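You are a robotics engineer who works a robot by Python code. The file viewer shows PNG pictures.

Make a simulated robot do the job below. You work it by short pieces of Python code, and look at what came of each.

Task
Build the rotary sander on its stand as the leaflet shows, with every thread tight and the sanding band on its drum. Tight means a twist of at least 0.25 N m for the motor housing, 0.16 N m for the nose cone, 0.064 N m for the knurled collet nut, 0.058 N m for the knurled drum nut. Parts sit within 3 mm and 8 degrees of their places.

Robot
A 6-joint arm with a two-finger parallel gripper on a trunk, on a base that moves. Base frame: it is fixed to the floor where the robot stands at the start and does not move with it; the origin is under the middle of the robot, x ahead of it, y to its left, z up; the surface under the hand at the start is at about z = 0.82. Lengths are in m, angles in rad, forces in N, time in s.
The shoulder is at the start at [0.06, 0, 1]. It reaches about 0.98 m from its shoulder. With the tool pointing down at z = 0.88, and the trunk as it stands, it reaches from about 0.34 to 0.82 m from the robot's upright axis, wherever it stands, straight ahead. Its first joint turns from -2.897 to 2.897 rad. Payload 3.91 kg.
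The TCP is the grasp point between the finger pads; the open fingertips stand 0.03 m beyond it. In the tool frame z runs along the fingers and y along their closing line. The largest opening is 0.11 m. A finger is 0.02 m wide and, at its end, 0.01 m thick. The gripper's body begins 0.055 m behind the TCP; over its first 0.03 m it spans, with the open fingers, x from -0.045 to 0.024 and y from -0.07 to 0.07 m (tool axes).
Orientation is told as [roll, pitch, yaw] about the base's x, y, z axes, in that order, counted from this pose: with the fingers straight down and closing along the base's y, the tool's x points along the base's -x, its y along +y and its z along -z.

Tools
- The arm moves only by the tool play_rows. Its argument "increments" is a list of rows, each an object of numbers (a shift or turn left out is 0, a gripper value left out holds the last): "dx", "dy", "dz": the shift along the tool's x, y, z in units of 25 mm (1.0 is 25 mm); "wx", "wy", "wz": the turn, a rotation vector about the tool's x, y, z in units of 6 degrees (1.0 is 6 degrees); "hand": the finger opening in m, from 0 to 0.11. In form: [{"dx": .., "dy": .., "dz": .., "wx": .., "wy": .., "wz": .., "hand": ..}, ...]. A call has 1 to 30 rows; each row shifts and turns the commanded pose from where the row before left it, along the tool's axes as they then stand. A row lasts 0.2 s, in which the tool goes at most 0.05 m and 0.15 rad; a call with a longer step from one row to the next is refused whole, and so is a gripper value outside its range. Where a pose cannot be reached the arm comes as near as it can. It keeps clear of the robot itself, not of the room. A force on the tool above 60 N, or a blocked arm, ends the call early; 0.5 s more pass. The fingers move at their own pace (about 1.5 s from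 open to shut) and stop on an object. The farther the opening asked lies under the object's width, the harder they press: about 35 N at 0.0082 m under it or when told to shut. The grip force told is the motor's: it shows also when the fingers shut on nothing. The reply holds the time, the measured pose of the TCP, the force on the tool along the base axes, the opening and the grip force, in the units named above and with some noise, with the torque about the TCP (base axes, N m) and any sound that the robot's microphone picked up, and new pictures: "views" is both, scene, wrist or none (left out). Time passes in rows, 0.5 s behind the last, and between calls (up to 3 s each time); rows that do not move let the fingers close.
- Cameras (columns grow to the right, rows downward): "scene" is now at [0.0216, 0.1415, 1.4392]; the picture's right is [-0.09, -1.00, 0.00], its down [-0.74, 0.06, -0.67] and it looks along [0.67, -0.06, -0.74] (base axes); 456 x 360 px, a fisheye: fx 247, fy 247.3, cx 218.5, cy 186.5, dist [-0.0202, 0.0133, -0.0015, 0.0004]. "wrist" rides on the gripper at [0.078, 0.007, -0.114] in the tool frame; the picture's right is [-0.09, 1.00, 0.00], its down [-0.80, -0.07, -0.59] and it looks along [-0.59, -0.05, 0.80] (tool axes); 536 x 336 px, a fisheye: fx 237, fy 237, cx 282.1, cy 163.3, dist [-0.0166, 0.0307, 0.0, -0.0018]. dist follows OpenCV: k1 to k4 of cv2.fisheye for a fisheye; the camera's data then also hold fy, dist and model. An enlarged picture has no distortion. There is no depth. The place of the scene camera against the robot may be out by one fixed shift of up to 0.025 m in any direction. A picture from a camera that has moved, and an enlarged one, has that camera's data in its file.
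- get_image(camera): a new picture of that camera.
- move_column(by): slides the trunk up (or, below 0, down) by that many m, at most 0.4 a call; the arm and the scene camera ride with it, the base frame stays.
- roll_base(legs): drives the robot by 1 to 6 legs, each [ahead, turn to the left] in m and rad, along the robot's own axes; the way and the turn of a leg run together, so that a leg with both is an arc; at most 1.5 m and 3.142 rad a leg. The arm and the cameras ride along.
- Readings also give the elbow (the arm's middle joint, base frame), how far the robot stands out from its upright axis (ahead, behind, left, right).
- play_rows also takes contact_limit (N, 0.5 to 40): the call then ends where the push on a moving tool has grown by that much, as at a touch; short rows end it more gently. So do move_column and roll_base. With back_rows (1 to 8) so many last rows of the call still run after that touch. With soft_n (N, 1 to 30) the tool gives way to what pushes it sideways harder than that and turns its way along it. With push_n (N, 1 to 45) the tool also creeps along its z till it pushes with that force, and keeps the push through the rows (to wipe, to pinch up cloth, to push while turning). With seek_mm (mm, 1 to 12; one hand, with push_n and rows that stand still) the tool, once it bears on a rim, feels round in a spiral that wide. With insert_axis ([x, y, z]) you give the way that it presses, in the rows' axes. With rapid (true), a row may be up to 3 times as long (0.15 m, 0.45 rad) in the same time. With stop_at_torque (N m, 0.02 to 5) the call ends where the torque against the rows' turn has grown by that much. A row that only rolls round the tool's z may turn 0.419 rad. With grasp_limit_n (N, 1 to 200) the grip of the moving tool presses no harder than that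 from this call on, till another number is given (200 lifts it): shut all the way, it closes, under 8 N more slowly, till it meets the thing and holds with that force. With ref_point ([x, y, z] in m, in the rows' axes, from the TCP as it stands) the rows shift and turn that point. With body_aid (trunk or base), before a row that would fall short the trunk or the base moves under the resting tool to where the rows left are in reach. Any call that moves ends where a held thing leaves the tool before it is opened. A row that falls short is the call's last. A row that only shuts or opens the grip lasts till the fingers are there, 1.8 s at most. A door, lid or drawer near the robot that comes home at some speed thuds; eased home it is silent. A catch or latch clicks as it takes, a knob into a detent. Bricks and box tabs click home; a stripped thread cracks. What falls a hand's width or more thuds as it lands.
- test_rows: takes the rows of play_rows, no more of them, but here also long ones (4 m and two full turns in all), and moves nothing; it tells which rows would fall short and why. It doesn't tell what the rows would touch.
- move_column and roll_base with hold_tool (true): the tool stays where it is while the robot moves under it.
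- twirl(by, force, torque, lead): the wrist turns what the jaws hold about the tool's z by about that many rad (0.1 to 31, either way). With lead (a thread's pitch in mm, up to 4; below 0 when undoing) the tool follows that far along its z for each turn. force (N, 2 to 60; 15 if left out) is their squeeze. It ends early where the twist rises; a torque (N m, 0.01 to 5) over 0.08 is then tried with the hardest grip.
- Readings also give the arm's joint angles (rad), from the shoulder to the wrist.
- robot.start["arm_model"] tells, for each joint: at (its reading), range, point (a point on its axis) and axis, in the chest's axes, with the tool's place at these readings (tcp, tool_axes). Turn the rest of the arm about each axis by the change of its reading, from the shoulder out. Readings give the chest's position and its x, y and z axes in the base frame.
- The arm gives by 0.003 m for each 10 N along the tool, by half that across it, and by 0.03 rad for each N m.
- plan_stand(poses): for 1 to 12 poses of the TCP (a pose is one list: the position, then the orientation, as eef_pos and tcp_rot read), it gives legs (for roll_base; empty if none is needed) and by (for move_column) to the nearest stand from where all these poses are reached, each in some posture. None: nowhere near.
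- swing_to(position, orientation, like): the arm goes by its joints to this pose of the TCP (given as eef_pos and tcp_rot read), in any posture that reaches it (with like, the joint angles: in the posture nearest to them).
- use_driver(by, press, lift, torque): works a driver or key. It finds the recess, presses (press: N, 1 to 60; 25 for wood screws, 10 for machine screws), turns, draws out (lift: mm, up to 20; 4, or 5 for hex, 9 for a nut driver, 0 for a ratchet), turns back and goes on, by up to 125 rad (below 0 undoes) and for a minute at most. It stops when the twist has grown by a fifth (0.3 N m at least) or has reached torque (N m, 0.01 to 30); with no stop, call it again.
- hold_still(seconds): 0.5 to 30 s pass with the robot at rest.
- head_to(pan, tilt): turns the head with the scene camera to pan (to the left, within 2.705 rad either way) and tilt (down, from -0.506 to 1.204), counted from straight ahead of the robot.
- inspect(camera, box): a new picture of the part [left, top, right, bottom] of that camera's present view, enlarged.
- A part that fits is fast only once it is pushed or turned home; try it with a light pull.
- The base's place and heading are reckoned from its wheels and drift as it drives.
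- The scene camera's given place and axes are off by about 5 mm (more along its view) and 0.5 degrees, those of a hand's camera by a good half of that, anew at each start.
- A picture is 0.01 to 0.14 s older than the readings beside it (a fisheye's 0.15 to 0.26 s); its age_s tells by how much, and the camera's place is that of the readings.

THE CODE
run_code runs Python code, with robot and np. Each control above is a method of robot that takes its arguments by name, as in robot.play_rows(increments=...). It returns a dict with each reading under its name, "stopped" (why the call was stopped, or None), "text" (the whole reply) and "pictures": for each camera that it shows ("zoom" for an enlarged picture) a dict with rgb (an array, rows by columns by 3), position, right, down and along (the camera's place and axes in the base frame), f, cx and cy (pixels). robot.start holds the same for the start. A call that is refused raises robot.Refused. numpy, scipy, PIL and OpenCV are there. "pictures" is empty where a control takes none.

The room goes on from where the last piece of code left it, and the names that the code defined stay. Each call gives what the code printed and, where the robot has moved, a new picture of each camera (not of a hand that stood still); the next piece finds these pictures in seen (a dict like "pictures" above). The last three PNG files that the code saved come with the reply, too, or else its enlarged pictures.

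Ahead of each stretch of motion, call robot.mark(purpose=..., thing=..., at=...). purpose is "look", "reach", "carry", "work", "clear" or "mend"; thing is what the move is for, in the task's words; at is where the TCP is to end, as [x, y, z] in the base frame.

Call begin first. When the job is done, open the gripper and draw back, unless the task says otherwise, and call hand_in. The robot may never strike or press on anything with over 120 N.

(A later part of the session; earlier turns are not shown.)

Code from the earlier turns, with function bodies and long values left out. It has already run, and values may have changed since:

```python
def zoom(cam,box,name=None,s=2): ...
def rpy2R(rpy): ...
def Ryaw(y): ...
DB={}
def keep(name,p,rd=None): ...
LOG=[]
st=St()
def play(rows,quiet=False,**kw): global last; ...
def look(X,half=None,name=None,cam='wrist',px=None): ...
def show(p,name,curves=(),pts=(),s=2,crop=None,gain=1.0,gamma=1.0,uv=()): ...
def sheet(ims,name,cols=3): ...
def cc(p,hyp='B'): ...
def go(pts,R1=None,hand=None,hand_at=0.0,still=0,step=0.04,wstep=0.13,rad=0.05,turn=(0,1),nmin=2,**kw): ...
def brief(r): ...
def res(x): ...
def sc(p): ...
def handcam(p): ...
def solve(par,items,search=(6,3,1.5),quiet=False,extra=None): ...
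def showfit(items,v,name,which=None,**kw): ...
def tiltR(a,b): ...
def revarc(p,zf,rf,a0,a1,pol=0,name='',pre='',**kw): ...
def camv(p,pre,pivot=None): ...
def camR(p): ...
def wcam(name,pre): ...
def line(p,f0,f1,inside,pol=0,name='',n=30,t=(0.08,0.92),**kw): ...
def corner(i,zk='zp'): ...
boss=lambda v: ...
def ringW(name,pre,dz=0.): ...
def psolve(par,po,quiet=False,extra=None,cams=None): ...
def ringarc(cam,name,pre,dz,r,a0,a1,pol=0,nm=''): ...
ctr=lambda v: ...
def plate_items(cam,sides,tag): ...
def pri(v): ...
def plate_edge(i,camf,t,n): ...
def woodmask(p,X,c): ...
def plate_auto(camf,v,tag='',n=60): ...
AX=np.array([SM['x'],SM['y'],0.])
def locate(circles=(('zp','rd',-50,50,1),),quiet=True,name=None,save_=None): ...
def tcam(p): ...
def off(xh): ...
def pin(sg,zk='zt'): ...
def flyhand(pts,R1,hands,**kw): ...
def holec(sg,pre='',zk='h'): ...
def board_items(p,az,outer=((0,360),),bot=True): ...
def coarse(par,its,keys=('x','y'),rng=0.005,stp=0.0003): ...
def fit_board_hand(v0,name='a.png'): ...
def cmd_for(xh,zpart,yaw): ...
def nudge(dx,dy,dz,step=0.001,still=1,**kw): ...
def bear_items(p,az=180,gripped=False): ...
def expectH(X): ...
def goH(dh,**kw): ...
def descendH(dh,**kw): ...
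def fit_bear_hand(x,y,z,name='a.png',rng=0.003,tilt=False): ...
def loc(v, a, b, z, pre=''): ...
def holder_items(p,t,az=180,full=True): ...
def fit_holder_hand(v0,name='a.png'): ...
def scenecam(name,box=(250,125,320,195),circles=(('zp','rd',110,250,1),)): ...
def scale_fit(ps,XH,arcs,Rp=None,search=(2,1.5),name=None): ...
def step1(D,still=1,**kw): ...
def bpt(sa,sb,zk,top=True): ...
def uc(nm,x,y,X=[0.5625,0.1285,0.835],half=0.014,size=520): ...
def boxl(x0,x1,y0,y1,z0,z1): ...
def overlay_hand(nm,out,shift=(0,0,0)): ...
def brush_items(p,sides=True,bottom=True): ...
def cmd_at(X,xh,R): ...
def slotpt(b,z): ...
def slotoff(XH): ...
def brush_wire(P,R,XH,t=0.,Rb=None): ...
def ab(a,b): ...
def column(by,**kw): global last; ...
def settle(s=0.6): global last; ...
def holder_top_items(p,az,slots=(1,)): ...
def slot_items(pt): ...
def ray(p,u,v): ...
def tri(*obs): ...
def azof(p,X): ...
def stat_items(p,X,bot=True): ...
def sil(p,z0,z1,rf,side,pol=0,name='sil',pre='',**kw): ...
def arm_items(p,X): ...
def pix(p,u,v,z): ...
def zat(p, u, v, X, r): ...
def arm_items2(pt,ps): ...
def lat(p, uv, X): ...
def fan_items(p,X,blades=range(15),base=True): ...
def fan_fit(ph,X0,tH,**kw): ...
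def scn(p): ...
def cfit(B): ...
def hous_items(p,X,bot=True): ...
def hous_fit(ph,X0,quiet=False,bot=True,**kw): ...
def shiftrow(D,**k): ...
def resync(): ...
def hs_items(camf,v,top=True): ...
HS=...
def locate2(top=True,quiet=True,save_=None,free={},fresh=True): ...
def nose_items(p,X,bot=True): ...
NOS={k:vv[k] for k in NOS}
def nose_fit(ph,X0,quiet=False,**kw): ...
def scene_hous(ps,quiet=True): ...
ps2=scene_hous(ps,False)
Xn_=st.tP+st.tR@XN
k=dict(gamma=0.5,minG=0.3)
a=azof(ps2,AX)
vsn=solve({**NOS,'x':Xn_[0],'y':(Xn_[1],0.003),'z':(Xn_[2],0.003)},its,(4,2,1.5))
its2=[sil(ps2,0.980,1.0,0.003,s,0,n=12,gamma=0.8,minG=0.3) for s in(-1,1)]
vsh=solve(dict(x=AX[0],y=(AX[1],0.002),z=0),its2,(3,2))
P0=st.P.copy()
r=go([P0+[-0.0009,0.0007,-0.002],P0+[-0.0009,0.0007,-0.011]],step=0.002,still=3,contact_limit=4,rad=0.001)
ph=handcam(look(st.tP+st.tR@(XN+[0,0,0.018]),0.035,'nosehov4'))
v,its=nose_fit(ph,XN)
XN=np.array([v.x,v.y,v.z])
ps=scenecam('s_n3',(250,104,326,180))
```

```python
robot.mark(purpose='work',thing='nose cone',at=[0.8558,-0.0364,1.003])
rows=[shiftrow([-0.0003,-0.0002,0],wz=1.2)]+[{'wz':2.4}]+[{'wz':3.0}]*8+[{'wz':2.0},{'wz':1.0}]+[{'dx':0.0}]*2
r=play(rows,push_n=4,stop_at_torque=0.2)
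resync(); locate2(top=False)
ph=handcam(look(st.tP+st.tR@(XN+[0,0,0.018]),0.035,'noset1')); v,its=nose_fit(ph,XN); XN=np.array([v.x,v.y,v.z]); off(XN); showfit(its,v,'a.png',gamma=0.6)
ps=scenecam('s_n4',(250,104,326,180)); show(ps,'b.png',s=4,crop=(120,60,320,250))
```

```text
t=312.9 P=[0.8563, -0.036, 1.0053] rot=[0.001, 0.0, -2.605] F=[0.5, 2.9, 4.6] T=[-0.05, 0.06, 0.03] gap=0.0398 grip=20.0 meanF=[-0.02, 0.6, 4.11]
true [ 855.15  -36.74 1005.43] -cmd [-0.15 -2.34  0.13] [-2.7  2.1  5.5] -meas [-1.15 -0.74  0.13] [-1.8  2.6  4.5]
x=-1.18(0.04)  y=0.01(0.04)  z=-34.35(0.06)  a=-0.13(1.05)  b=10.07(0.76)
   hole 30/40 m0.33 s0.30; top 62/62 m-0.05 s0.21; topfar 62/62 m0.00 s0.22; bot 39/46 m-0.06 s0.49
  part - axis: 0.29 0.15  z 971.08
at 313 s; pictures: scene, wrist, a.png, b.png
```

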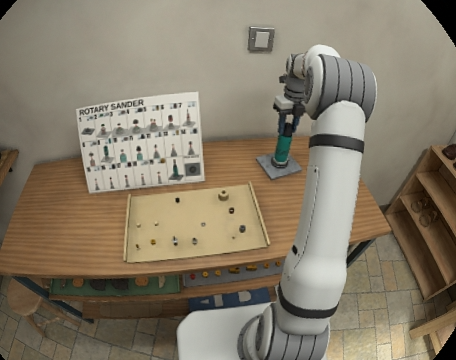

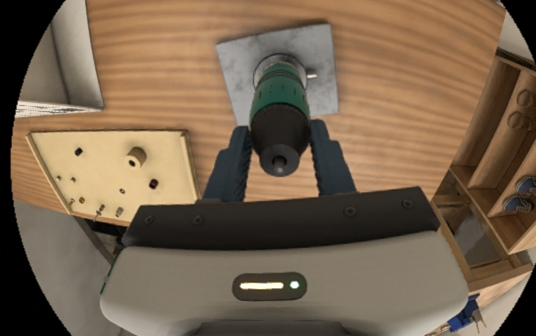

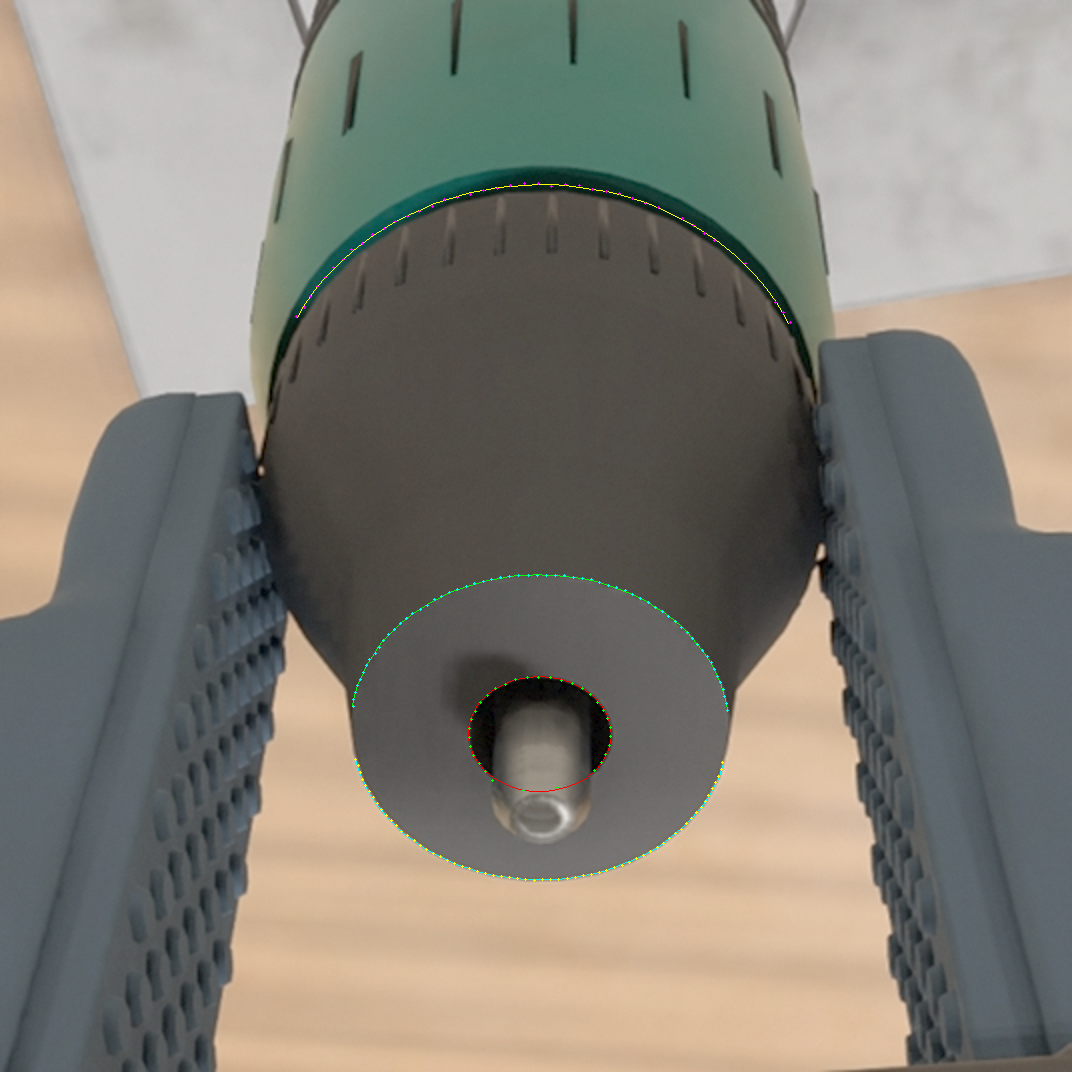

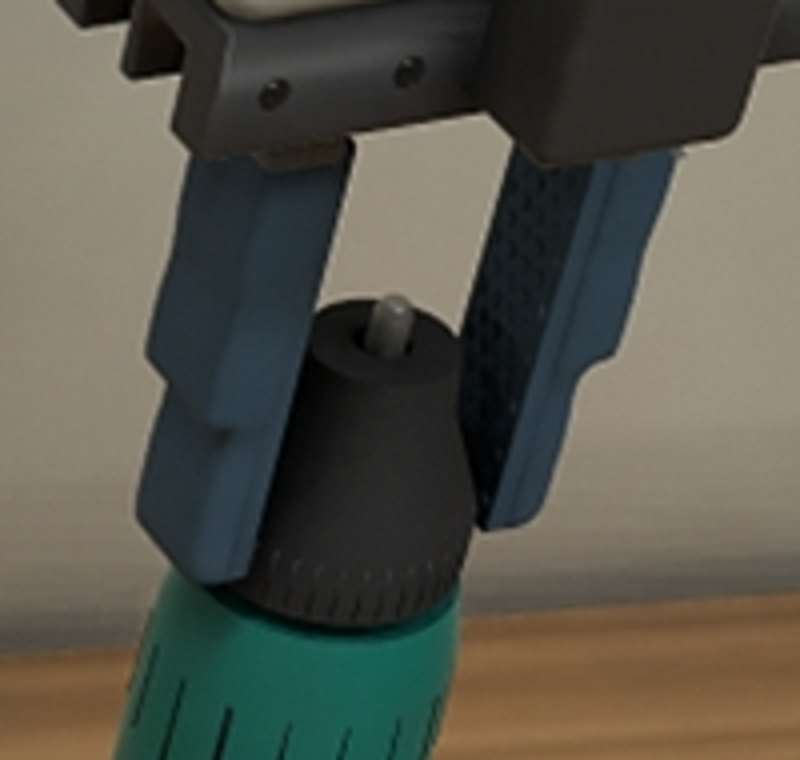

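```python
r=robot.twirl(by=14,force=15,torque=0.22,lead=2.0); last=r; LOG.append(r['text']); print(brief(r)); print(r['text'][-200:])
resync(); st.R=rpy2R(last['tcp_rot']); locate2(top=False)
ps=scenecam('s_n5',(250,104,326,180)); show(ps,'b.png',s=4,crop=(120,60,320,250))
pt=tcam(look([AX[0],AX[1],0.99],0.035,'noset2')); v,its=nose_fit(pt,[AX[0],AX[1],0.968],a=0,b=0); showfit(its,v,'a.png',gamma=0.6)
```

```text
t=358.6 P=[0.8566, -0.0369, 1.0012] rot=[0.005, -0.011, -1.581] F=[0.1, -0.3, -0.7] T=[0.01, 0.01, -0.02] gap=0.0615 grip=0.0 meanF=[-0.11, -0.11, 0.09] STOP:the twist at the wrist rose to the torque asked for | fingers rolled: 8.57 | strokes: 5 | stopped: the twist at the wrist rose to the torque asked for
 [[0.9426, 0.3338, -0.0002], [-0.3338, 0.9426, 0.0], [0.0002, 0.0001, 1.0]]
head pan, tilt: [-0.087, 0.831]
fingers rolled: 8.57
strokes: 5
stopped: the twist at the wrist rose to the torque asked for
true [ 855.88  -36.68 1001.57] -cmd [ 0.28 -1.38  0.37] [-2.6 -0.1 -0.6] -meas [-0.72  0.22  0.37] [-2.6 -0.1 -0.6]
x=855.76(0.01)  y=-37.01(0.07)  z=967.06(0.08)
   hole 32/40 m0.16 s0.25; top 62/62 m-0.44 s0.14; topfar 62/62 m-0.13 s0.12; bot 35/46 m0.53 s0.55
at 359 s; pictures: scene, wrist, b.png, a.png
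```

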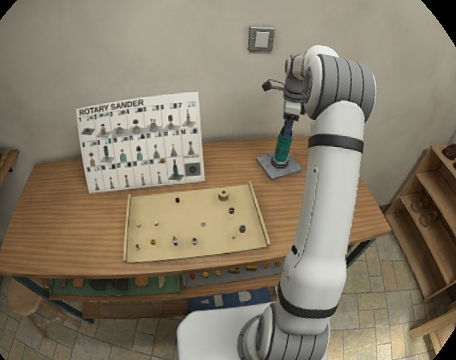

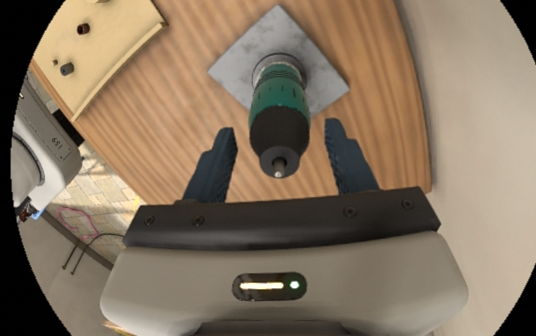

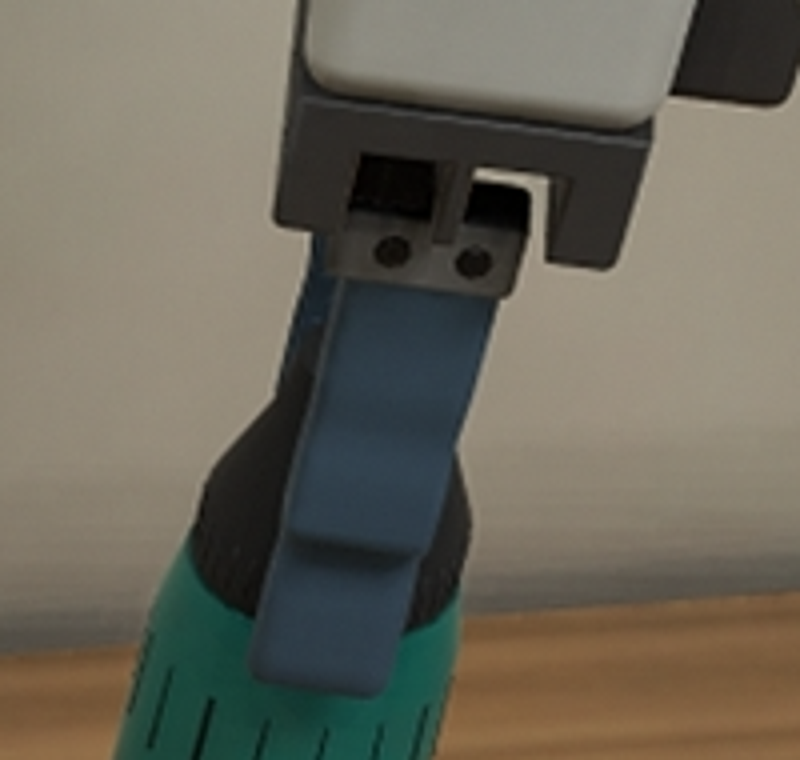

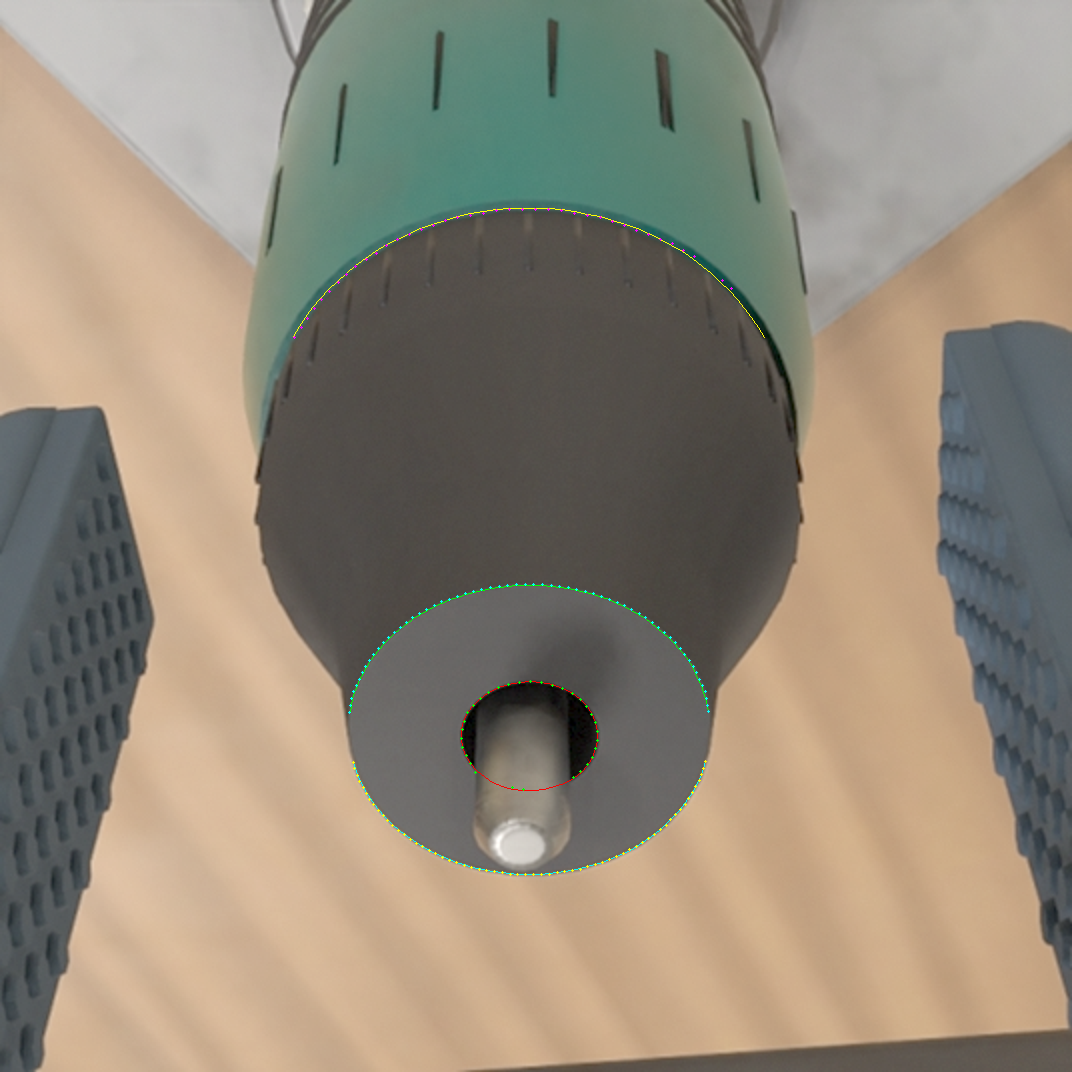

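```python
NW=dict(NOS,x=v.x,y=v.y,z=v.z)
print('tip',lat(pt,(519/2,845/2),AX))
names=['f_spin','h_spin','w30spindle','w20spindle','h_collet','w20collet','f_cnut','w30colletnut']
ims=[show(DB[n],None,s=0.75,gamma=0.7) for n in names]
qs=sc(zoom('scene',[163,229,187,253])); keep('s_spin',qs); ims.append(show(qs,None,s=402/456,gamma=0.7)); sheet(ims,'a.png',3)
qs2=zoom('scene',[128,228,204,256]); show(qs2,'b.png',s=2.4)
```

```text
tip [  -0.5914    0.0659 1015.8209]
at 359 s; pictures: a.png, b.png
```

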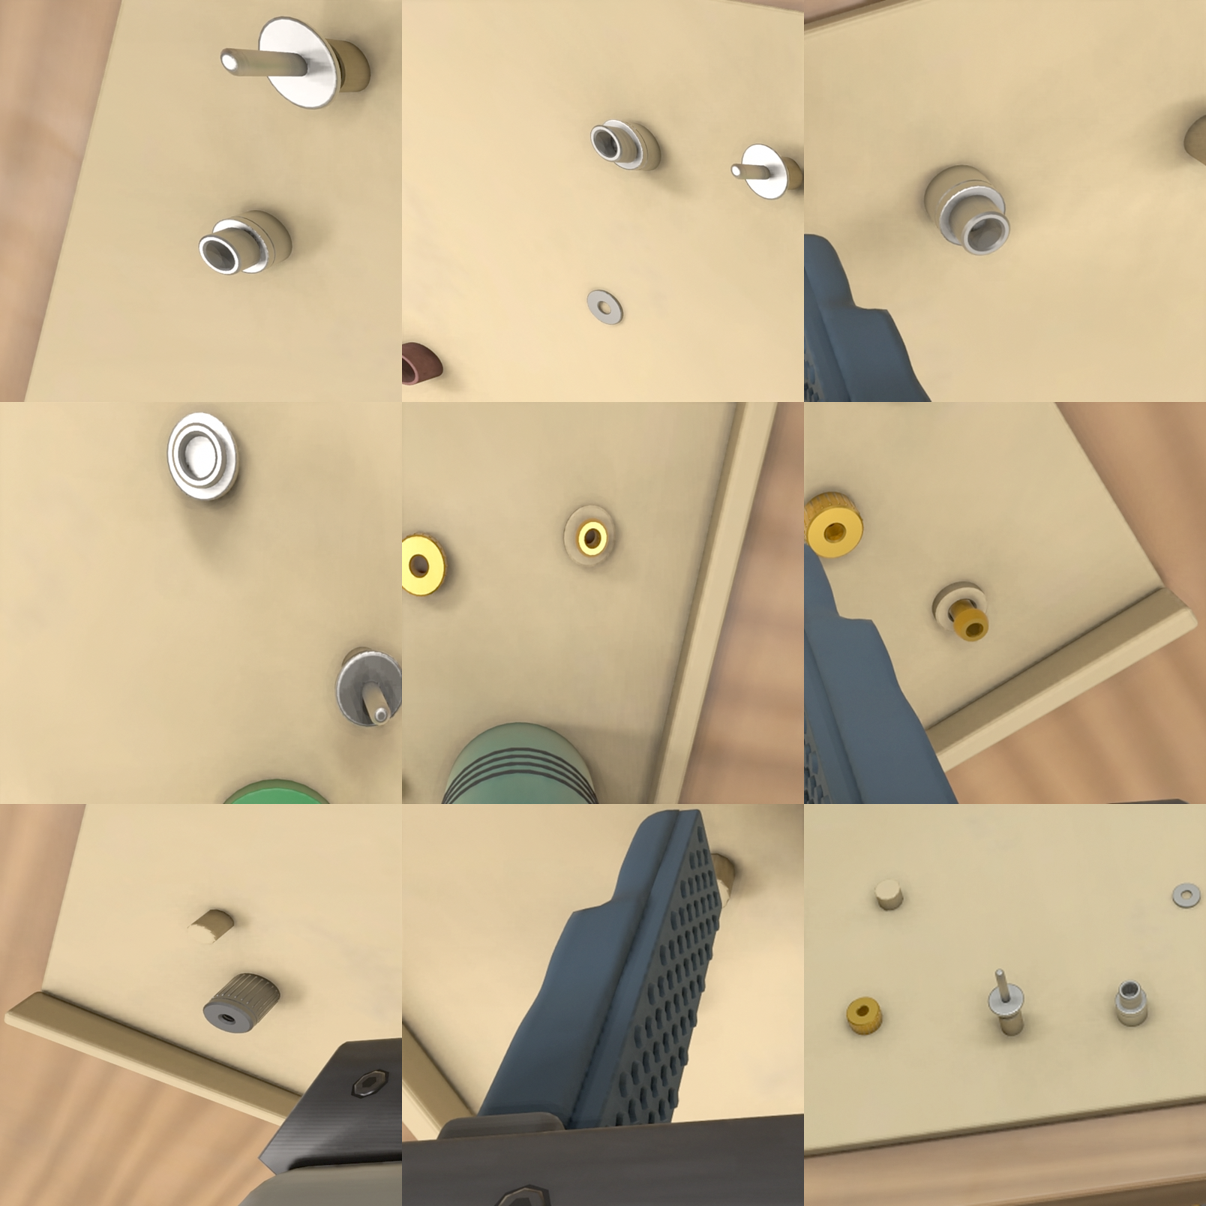

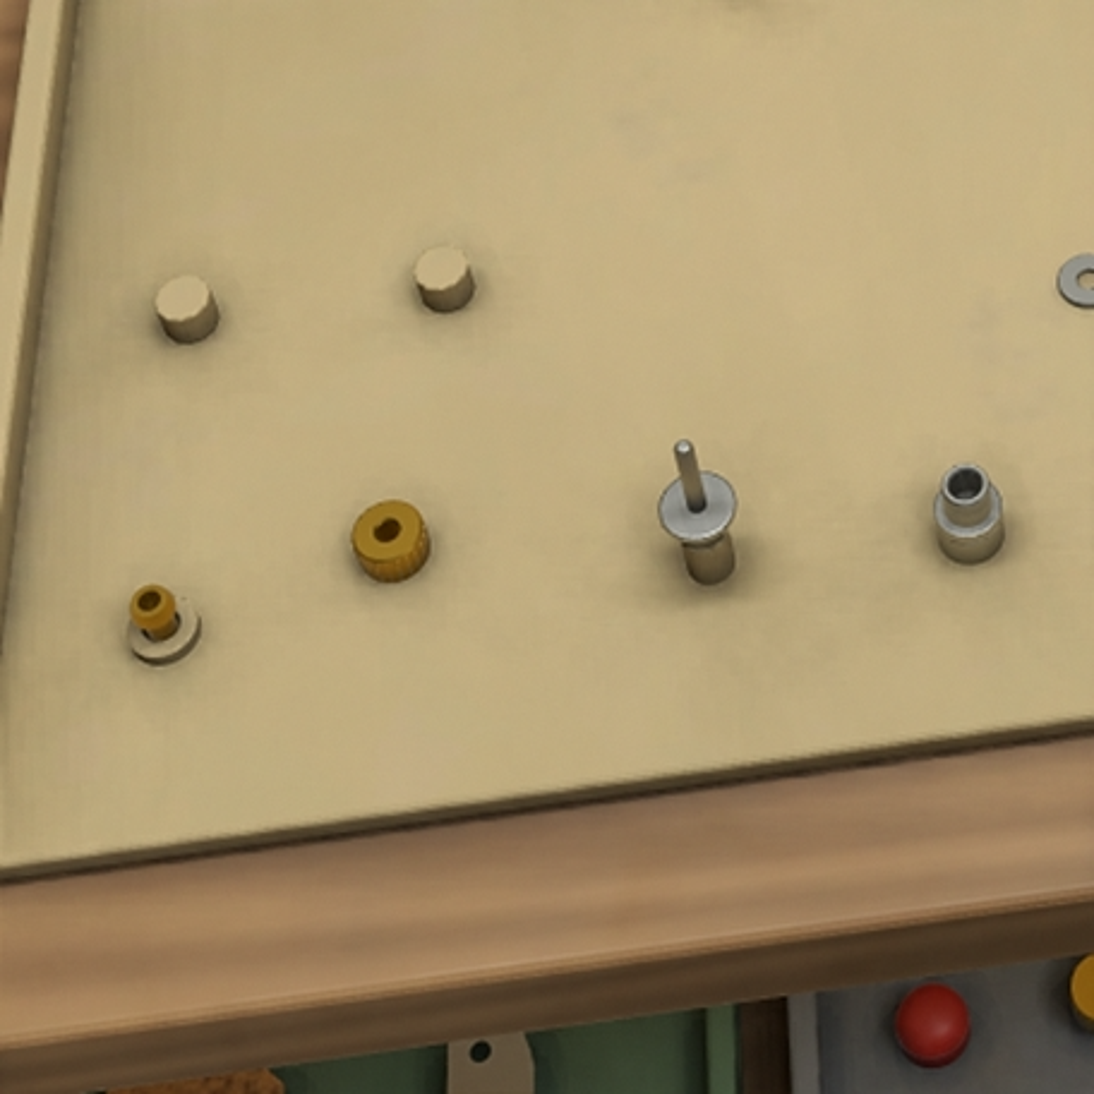

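```python
pa_,pb_,pc_=cc(DB['f_spin']),cc(DB['w30spindle']),cc(DB['h_spin'])
Xp,e=tri((pa_,218/.75,255/.75),(pb_,(987-804)/.75,234/.75),(pc_,(606-402)/.75,143/.75)); print(Xp,e)
def spin_items(p,X,bot=True):
    a=azof(p,X); k=dict(gamma=0.8,minG=0.4)
    its=[revarc(p,'h','ri',0,360,1,'hole',n=40,**k),revarc(p,'h','rt',a-80,a+80,-1,'top',n=20,**k),revarc(p,'h1','r1',a-80,a+80,-1,'sh',n=24,**k),revarc(p,'h1','rn',a-70,a+70,1,'neck',n=20,**k)]
    if bot: its+=[revarc(p,0.0,'ro',a-60,a+60,1,'bot',n=20,**k)]
    return its
for q_,uv in ((pa_,(218,255)),(pb_,(987-804,234))):
    c=pix(q_,uv[0]/.375,uv[1]/.375,Xp[2])
    its=spin_items(q_,Xp)
    vp=solve(dict(x=(c[0],0.002),y=(c[1],0.002),z=0.828,h=(Xp[2]-0.828,0.002),ri=(0.0036,0.0005),rt=(0.0045,0.0005),h1=(0.0145,0.002),r1=(0.0066,0.0005),rn=(0.0048,0.0005),ro=(0.007,0.0005)),its,(8,4,2))
    showfit(its,vp,'a.png' if q_ is pa_ else 'b.png',crop=(130,170,430,430),s=3.5)
```

```text
[0.4686 0.1703 0.8474] [array([ 0.3, -4.9]), array([-6.2, 14.3]), array([ 0.8, -6.7])]
x=469.55(0.04)  y=170.93(0.27)  h=21.24(0.34)  ri=3.75(0.02)  rt=4.56(0.03)  h1=17.31(0.42)  r1=7.04(0.11)  rn=6.10(0.14)  ro=6.95(0.24)
   hole 40/40 m0.05 s0.14; top 20/20 m-0.00 s0.11; sh 10/24 m0.00 s0.79; neck 2/20 m0.17 s0.77; bot 20/20 m-0.02 s0.33
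x=465.81(0.08)  y=169.59(0.09)  h=20.71(0.19)  ri=3.67(0.01)  rt=4.41(0.02)  h1=16.58(0.32)  r1=6.44(0.13)  rn=5.58(0.10)  ro=6.85(0.10)
   hole 39/40 m-0.02 s0.10; top 20/20 m-0.01 s0.25; sh 9/24 m0.02 s0.69; neck 3/20 m-0.86 s0.67; bot 20/20 m-0.02 s0.08
at 359 s; pictures: a.png, b.png
```

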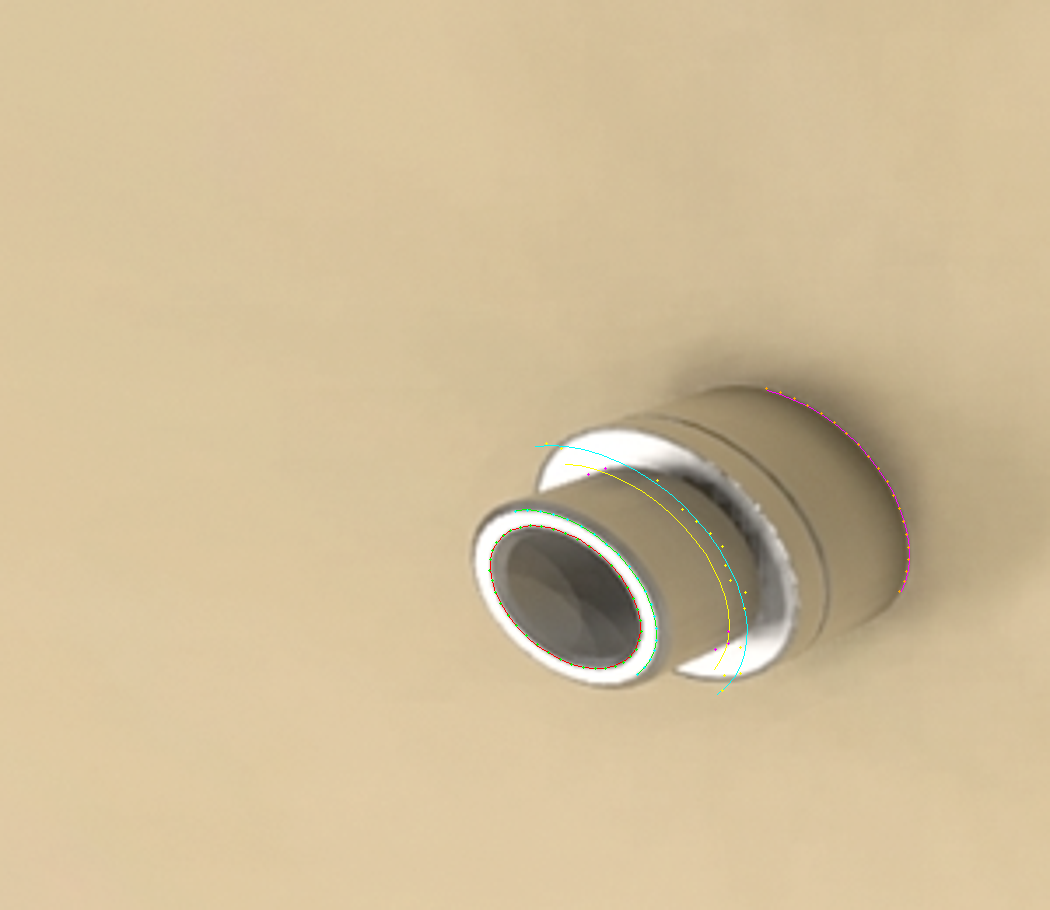

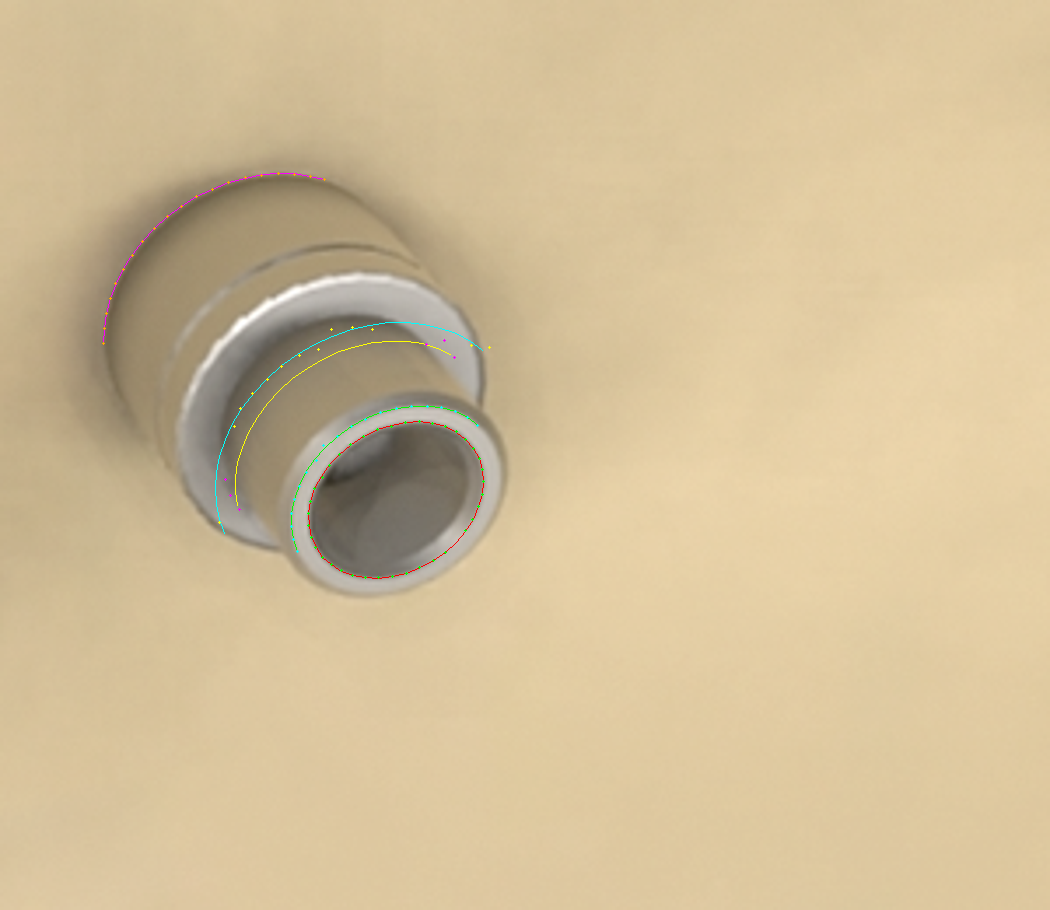

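```python
SPN=dict(h=0.021,ri=0.00372,rt=0.0045,h1=0.0125,r1=0.0066,rn=0.005,ro=0.0069)
px_=np.array([0.4685,0.1705])
OFFS=np.array([0.0003,-0.0012,0.0006])
R9=Ryaw(-0.7)
hov=np.r_[px_,0.886]-OFFS
robot.mark(purpose='reach',thing='spindle',at=[float(px_[0]),float(px_[1]),0.861])
flyhand([st.P+[0,0,0.085],hov+[0.03,-0.015,0.10],hov],R9,[(0.2,0.026)],turn=(0.17,0.85),still=4,rad=0.035,step=0.045)
p=look([px_[0],px_[1],0.838],0.02,'spinhov'); pw=cc(p)
its=spin_items(pw,px_); its=[its[0],its[1],its[4]]; par={**SPN,'x':(px_[0],0.003),'y':(px_[1],0.003),'z':0.828,'h':(0.021,0.001),'ri':(0.0037,0.0003),'rt':(0.0045,0.0003),'ro':(0.0069,0.0003)}
v=solve(coarse(par,its,rng=0.005),its,(6,3,1.5)); showfit(its,v,'a.png',gamma=0.8); print(expectH([v.x,v.y,v.z])*1000,last['joint angles'])
```

```text
t=362.9 P=[0.4702, 0.1694, 0.8879] rot=[-0.002, 0.002, -0.699] F=[0.4, 0.3, -0.2] T=[0.01, 0.02, 0.0] gap=0.0266 grip=0.1 meanF=[0.35, -0.05, 0.22]
  rows 21 meas-cmd [ 2.  -2.3  2.5]
h=20.95(0.45)  ri=3.90(0.03)  rt=4.53(0.06)  ro=7.18(0.19)  x=470.66(0.16)  y=173.31(0.16)
   hole 23/40 m-0.07 s0.66; top 11/20 m-0.07 s0.63; bot 7/20 m-0.01 s0.70
[ -2.0392   3.4094 -59.8975] [-0.473, 0.19, 0.0, 2.388, 0.005, 0.564, 1.508]
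at 363 s; pictures: scene, wrist, a.png
```

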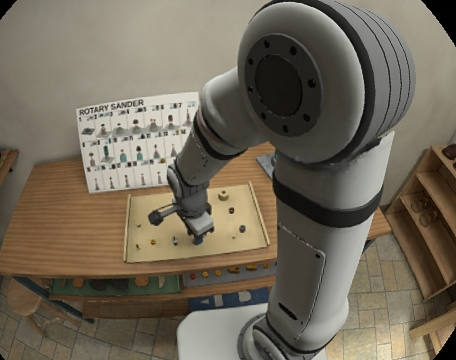

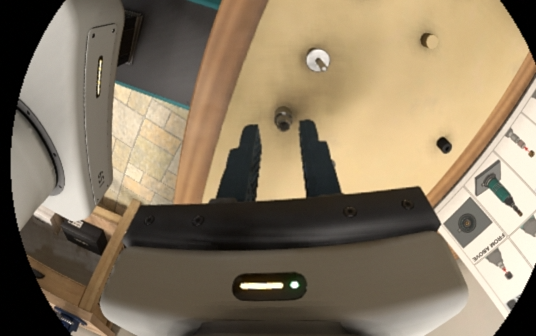

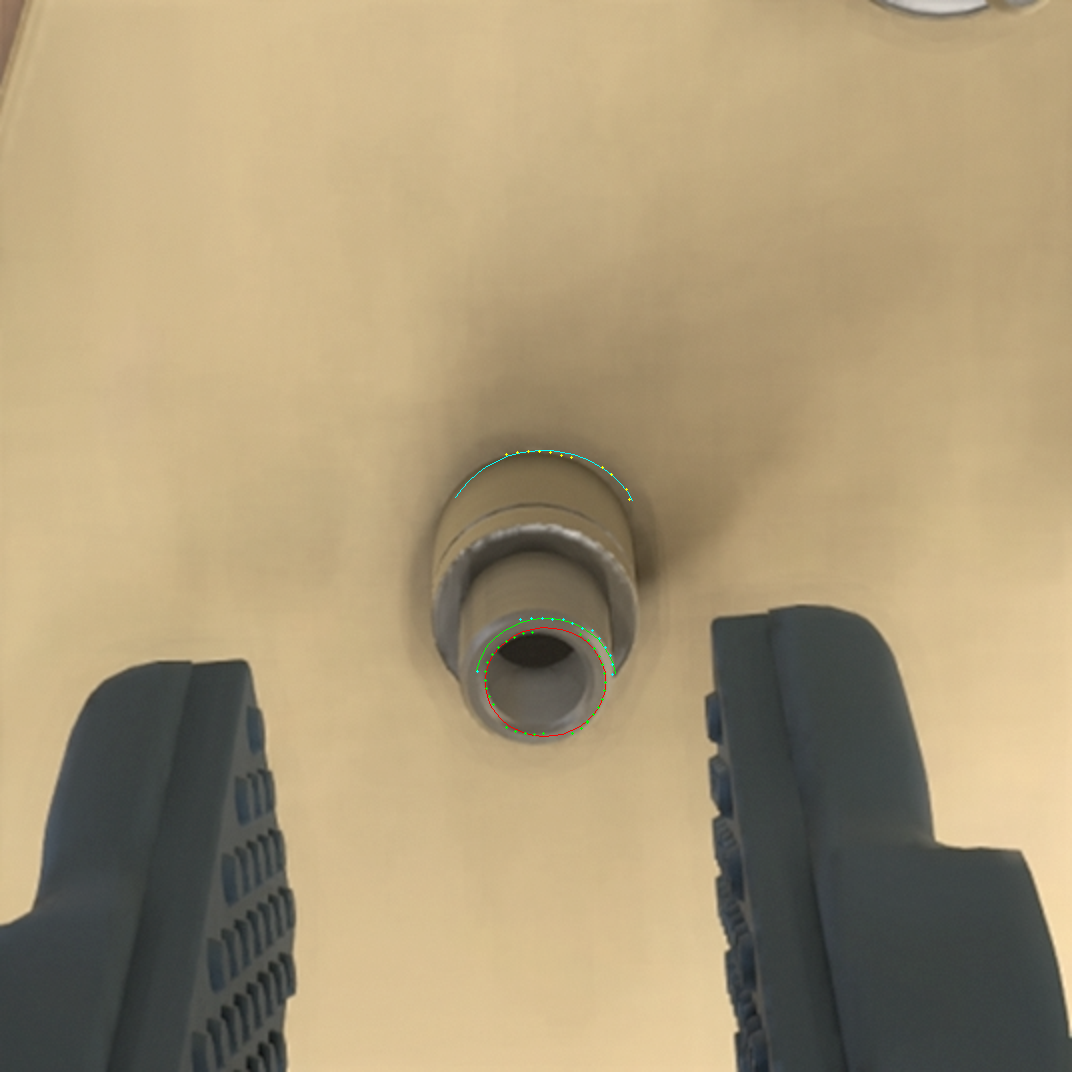

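```python
def spin_items(p,X,bot=True,sides=True):
    a=azof(p,X); k=dict(gamma=0.8,minG=0.3)
    its=[revarc(p,lambda v:v.h-0.0005,'rn',a+120,a+240,0,'far',n=20,**k),revarc(p,'h1','rn',a-70,a+70,0,'neck',n=20,**k),revarc(p,'hg','ro',a-60,a+60,1,'groove',n=20,sig=0.7,**k),revarc(p,'h','rh',a-50,a+50,1,'hole',n=14,**k)]
    if sides: its+=[sil(p,0.006,0.012,'ro',s,0,n=10,**k) for s in(-1,1)]+[sil(p,0.016,0.020,'rn',s,0,n=8,**k) for s in(-1,1)]
    if bot: its+=[revarc(p,0.0,'ro',a-50,a+50,0,'bot',n=20,**k)]
    return its
c=pix(pw,535,682,0.849); its=spin_items(pw,c)
hg=zat(pw,535,504,c,0.0069)-0.828; h1=zat(pw,535,551,c,0.005)-0.828; print(hg,h1)
v=solve({'x':(c[0],0.001),'y':(c[1],0.001),'z':0.828,'h':(0.021,0.0005),'rn':(0.005,0.0002),'ro':(0.0069,0.0002),'hg':(hg,0.001),'h1':(h1,0.001),'rh':(0.0035,0.0003)},its,(3,2,1.2)); showfit(its,v,'b.png',crop=(180,180,360,400),s=4)
SPN={k:v[k] for k in ('h','rn','ro','hg','h1','rh')}; sw=np.array([v.x,v.y,0.828]); eh=expectH(sw); print(eh*1000)
look([0.452,0.222,0.85],0.02,'sp_mand')
descendH([eh[0]*0.9,eh[1]*0.9,-0.0255],step=0.01,hand=0.021,hand_at=0.5,still=3)
def spin_fit(ph,X0,quiet=False,bot=True,sides=True,**kw):
    its=spin_items(ph,X0,bot,sides); par={**SPN,'x':(X0[0],0.003),'y':(X0[1],0.003),'z':(X0[2],0.0007),**kw}
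    return solve(coarse(par,its,rng=0.002,stp=0.0002),its,(3,2,1.2),quiet=quiet),its
e2=expectH(sw); print(e2*1000)
ph=handcam(look(sw+[0,0,0.01],0.02,'spinlow')); v,its=spin_fit(ph,e2); showfit(its,v,'a.png')
```

```text
0.008695920446334715 0.011955646301593958
x=470.07(0.03)  y=172.91(0.02)  h=20.69(0.09)  rn=5.01(0.02)  ro=7.00(0.02)  hg=8.66(0.07)  h1=12.48(0.12)  rh=3.29(0.04)
   far 17/20 m-0.00 s0.40; neck 15/20 m0.07 s0.56; groove 16/20 m-0.04 s0.19; hole 14/14 m-0.06 s0.27; sil 9/10 m0.03 s0.34; sil 8/10 m0.10 s0.36; sil 8/8 m-0.18 s0.33; sil 8/8 m0.02 s0.12; bot 20/20 m-0.01 s0.09
[ -2.2399   2.7182 -59.8993]
t=364.4 P=[0.4678, 0.1749, 0.8612] rot=[-0.002, 0.002, -0.699] F=[0.8, -0.2, 0.1] T=[0.01, -0.04, -0.03] gap=0.0213 grip=0.1 meanF=[-0.15, 0.41, 0.01]
  rows 7 meas-cmd mm [-0.43  0.03  1.3 ] mrad [-0.2  2.8  1. ]
[  3.0828  -0.0011 -33.194 ]
x=2.23(0.10)  y=0.07(0.02)  z=-33.36(0.17)
   far 17/20 m-0.26 s0.57; neck 18/20 m0.16 s0.65; groove 13/20 m0.39 s0.45; hole 10/14 m-0.50 s0.18; sil 10/10 m0.01 s0.43; sil 10/10 m0.05 s0.18; sil 8/8 m0.03 s0.28; sil 8/8 m0.04 s0.15; bot 19/20 m-0.07 s0.28
at 364 s; pictures: scene, wrist, b.png, a.png
```

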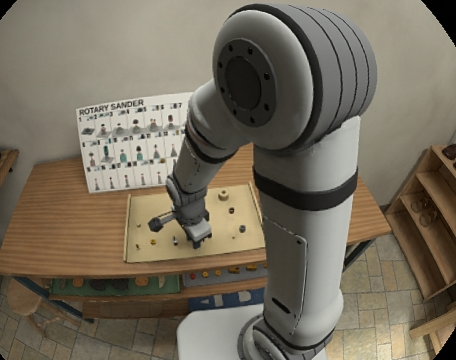

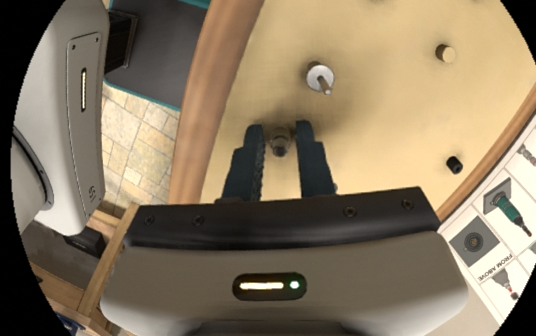

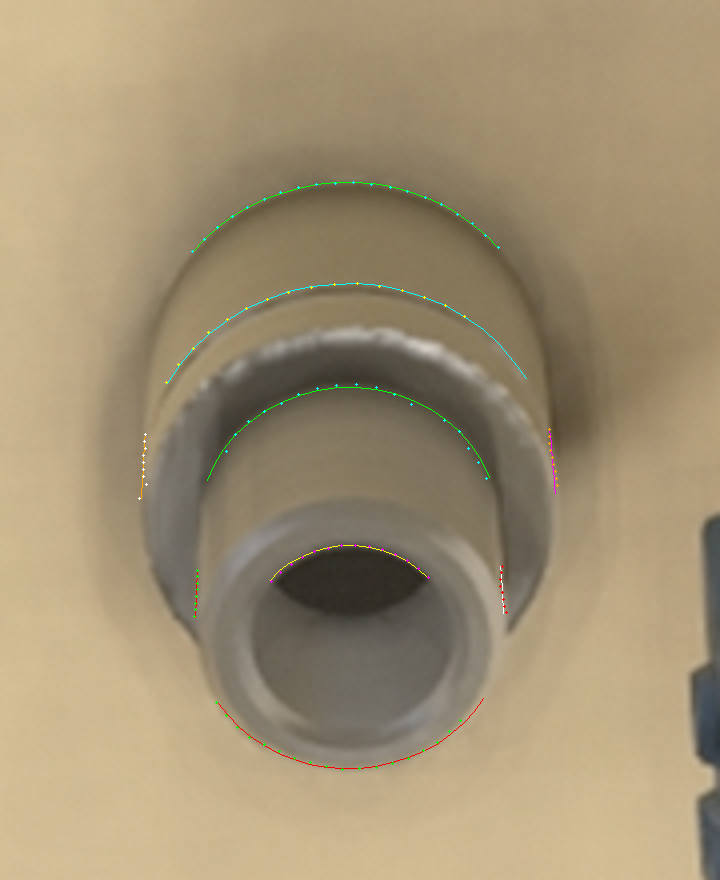

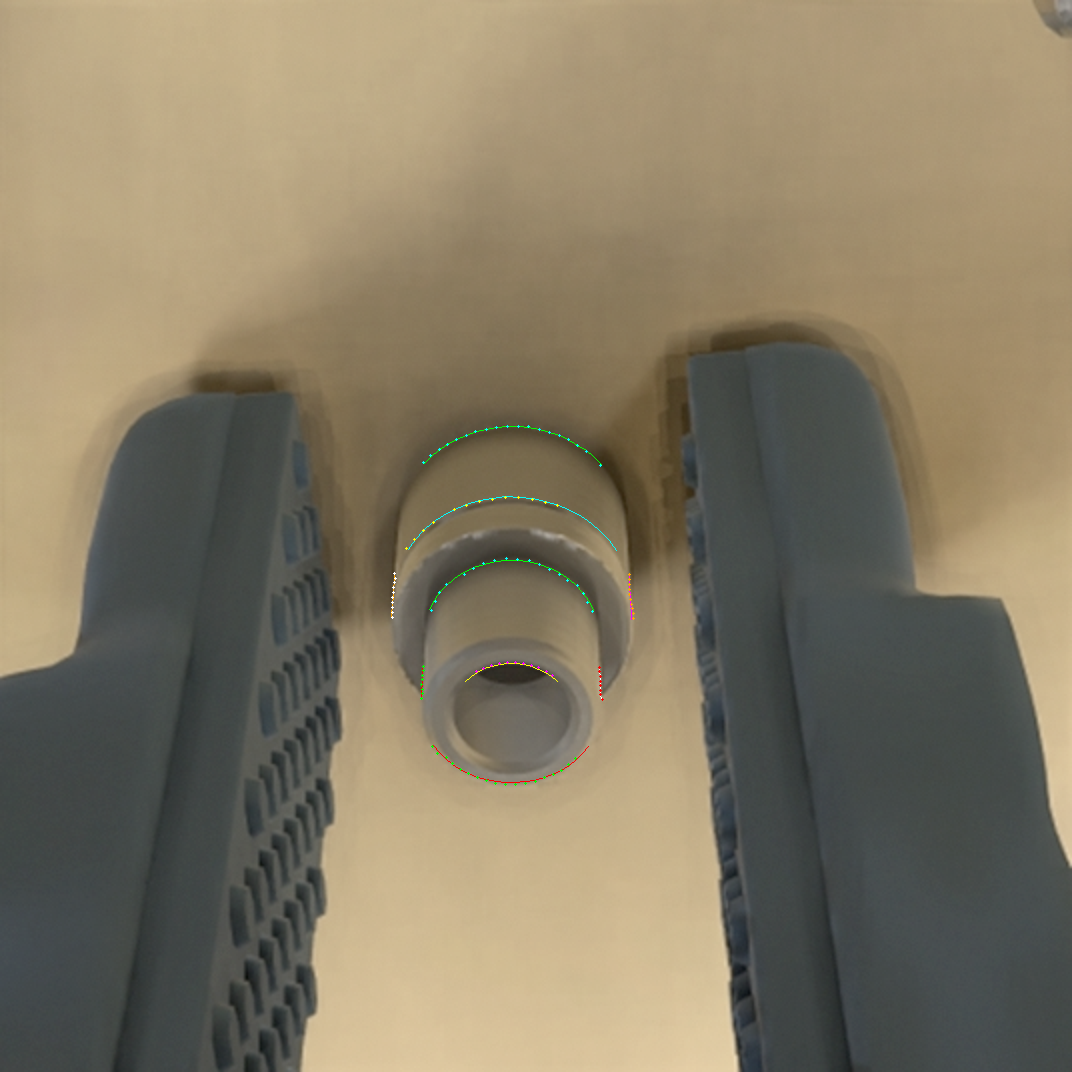

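```python
r=play([{'hand':0.006}]+[{'dx':0.0}]*3,grasp_limit_n=25)
ph=handcam(look(sw+[0,0,0.01],0.02,'spinhold')); v,its=spin_fit(ph,[v.x,0,v.z],sides=False); XP=np.array([v.x,v.y,v.z])
NZ=dict(Nx=AX[0],Ny=AX[1],Nz=0.9675,Nh=NOS['h'],Nrt=NOS['rt'],Nro=NOS['ro'],Nri=NOS['ri']); HS.update(NZ)
_hs_old=hs_items
def hs_items(camf,v,top=True):
    a=azof(camf(v),AX); k=dict(gamma=0.7,minG=0.3,pre='H'); kn=dict(gamma=0.4,minG=0.3,pre='N')
    its=[revarc(camf,'g1','Ro',a-60,a+60,0,'g1',**k),revarc(camf,0.0,'Nro',a-55,a+55,0,'nosebot',ch=[-1,0.5,0.5],minG=0.4,pre='N')]
    if top: its+=[revarc(camf,'Nh','Nrt',a-70,a+70,0,'nosetop',n=30,**kn)]
    return its
if 0.011<last['finger_gap']<0.0145:
    OFFS=np.array([0.0008,-0.0012,0.0008])
    tgt=cmd_at([AX[0]-0.0004,AX[1],1.024],XP,st.R)
    robot.mark(purpose='carry',thing='spindle',at=[float(x) for x in tgt-[0,0,0.018]])
    go([st.P+[0,0,0.09],tgt+[-0.12,0.065,0.012],tgt],still=4,rad=0.05,step=0.045)
    locate2(quiet=False,save_='c.png')
    ph=handcam(look(st.tP+st.tR@(XP+[0,0,0.004]),0.02,'spinhov2')); v,its=spin_fit(ph,XP,sides=False); off(XP); showfit(its,v,'a.png')
    ps=scenecam('s_p1',(250,104,326,180)); show(ps,'b.png',s=4,crop=(120,20,320,250))
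```

```text
t=365.8 P=[0.4678, 0.175, 0.861] rot=[-0.002, 0.002, -0.699] F=[-0.1, 0.1, 1.3] T=[0.02, 0.02, 0.01] gap=0.0131 grip=22.2 meanF=[-0.3, -0.08, 0.39]
x=2.31(0.13)  y=0.02(0.03)  z=-32.82(0.23)
   far 17/20 m-0.20 s0.54; neck 16/20 m0.24 s0.70; groove 19/20 m0.19 s0.13; hole 8/14 m-0.93 s0.13; bot 18/20 m-0.21 s0.43
t=369.7 P=[0.8528, -0.037, 1.0568] rot=[-0.002, 0.002, -0.699] F=[-0.1, 0.1, -0.6] T=[-0.01, 0.02, -0.02] gap=0.0131 grip=21.7 meanF=[0.0, 0.0, 0.04]
  rows 19 meas-cmd mm [-0.03 -3.3   0.78] mrad [-0.2  2.8  1. ]
hx=1.13(0.08)  hy=-0.09(0.09)  hz=-0.14(0.19)  ha=-0.41(0.45)  hb=-2.92(0.40)  hc=1.08(0.87)
   e0 16/16 m-0.08 s0.06; e0 4/4 m-0.04 s0.05; e1 37/37 m0.13 s0.08; e1 20/20 m0.08 s0.08; e2 60/60 m0.17 s0.11; e3 60/60 m-0.14 s0.10; zp 38/38 m-0.48 s0.18; g1 37/46 m0.16 s0.61; nosebot 19/42 m0.26 s0.79; nosetop 19/30 m0.42 s0.66
true [ 853.93  -37.09 1056.66] -cmd [ 1.1  -3.4   0.65] [-0.7 -0.1  2.1] -meas [ 1.13 -0.09 -0.14] [-0.4 -2.9  1.1]
x=1.93(0.09)  y=0.05(0.02)  z=-31.95(0.15)
   far 19/20 m-0.09 s0.29; neck 8/20 m-0.72 s0.85; groove 20/20 m0.04 s0.24; hole 0/14 m-1.15 s0.00; bot 20/20 m-0.04 s0.26
  part - axis: -0.09 -2.21  z 1023.85
at 370 s; pictures: scene, wrist, c.png, a.png, b.png
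```

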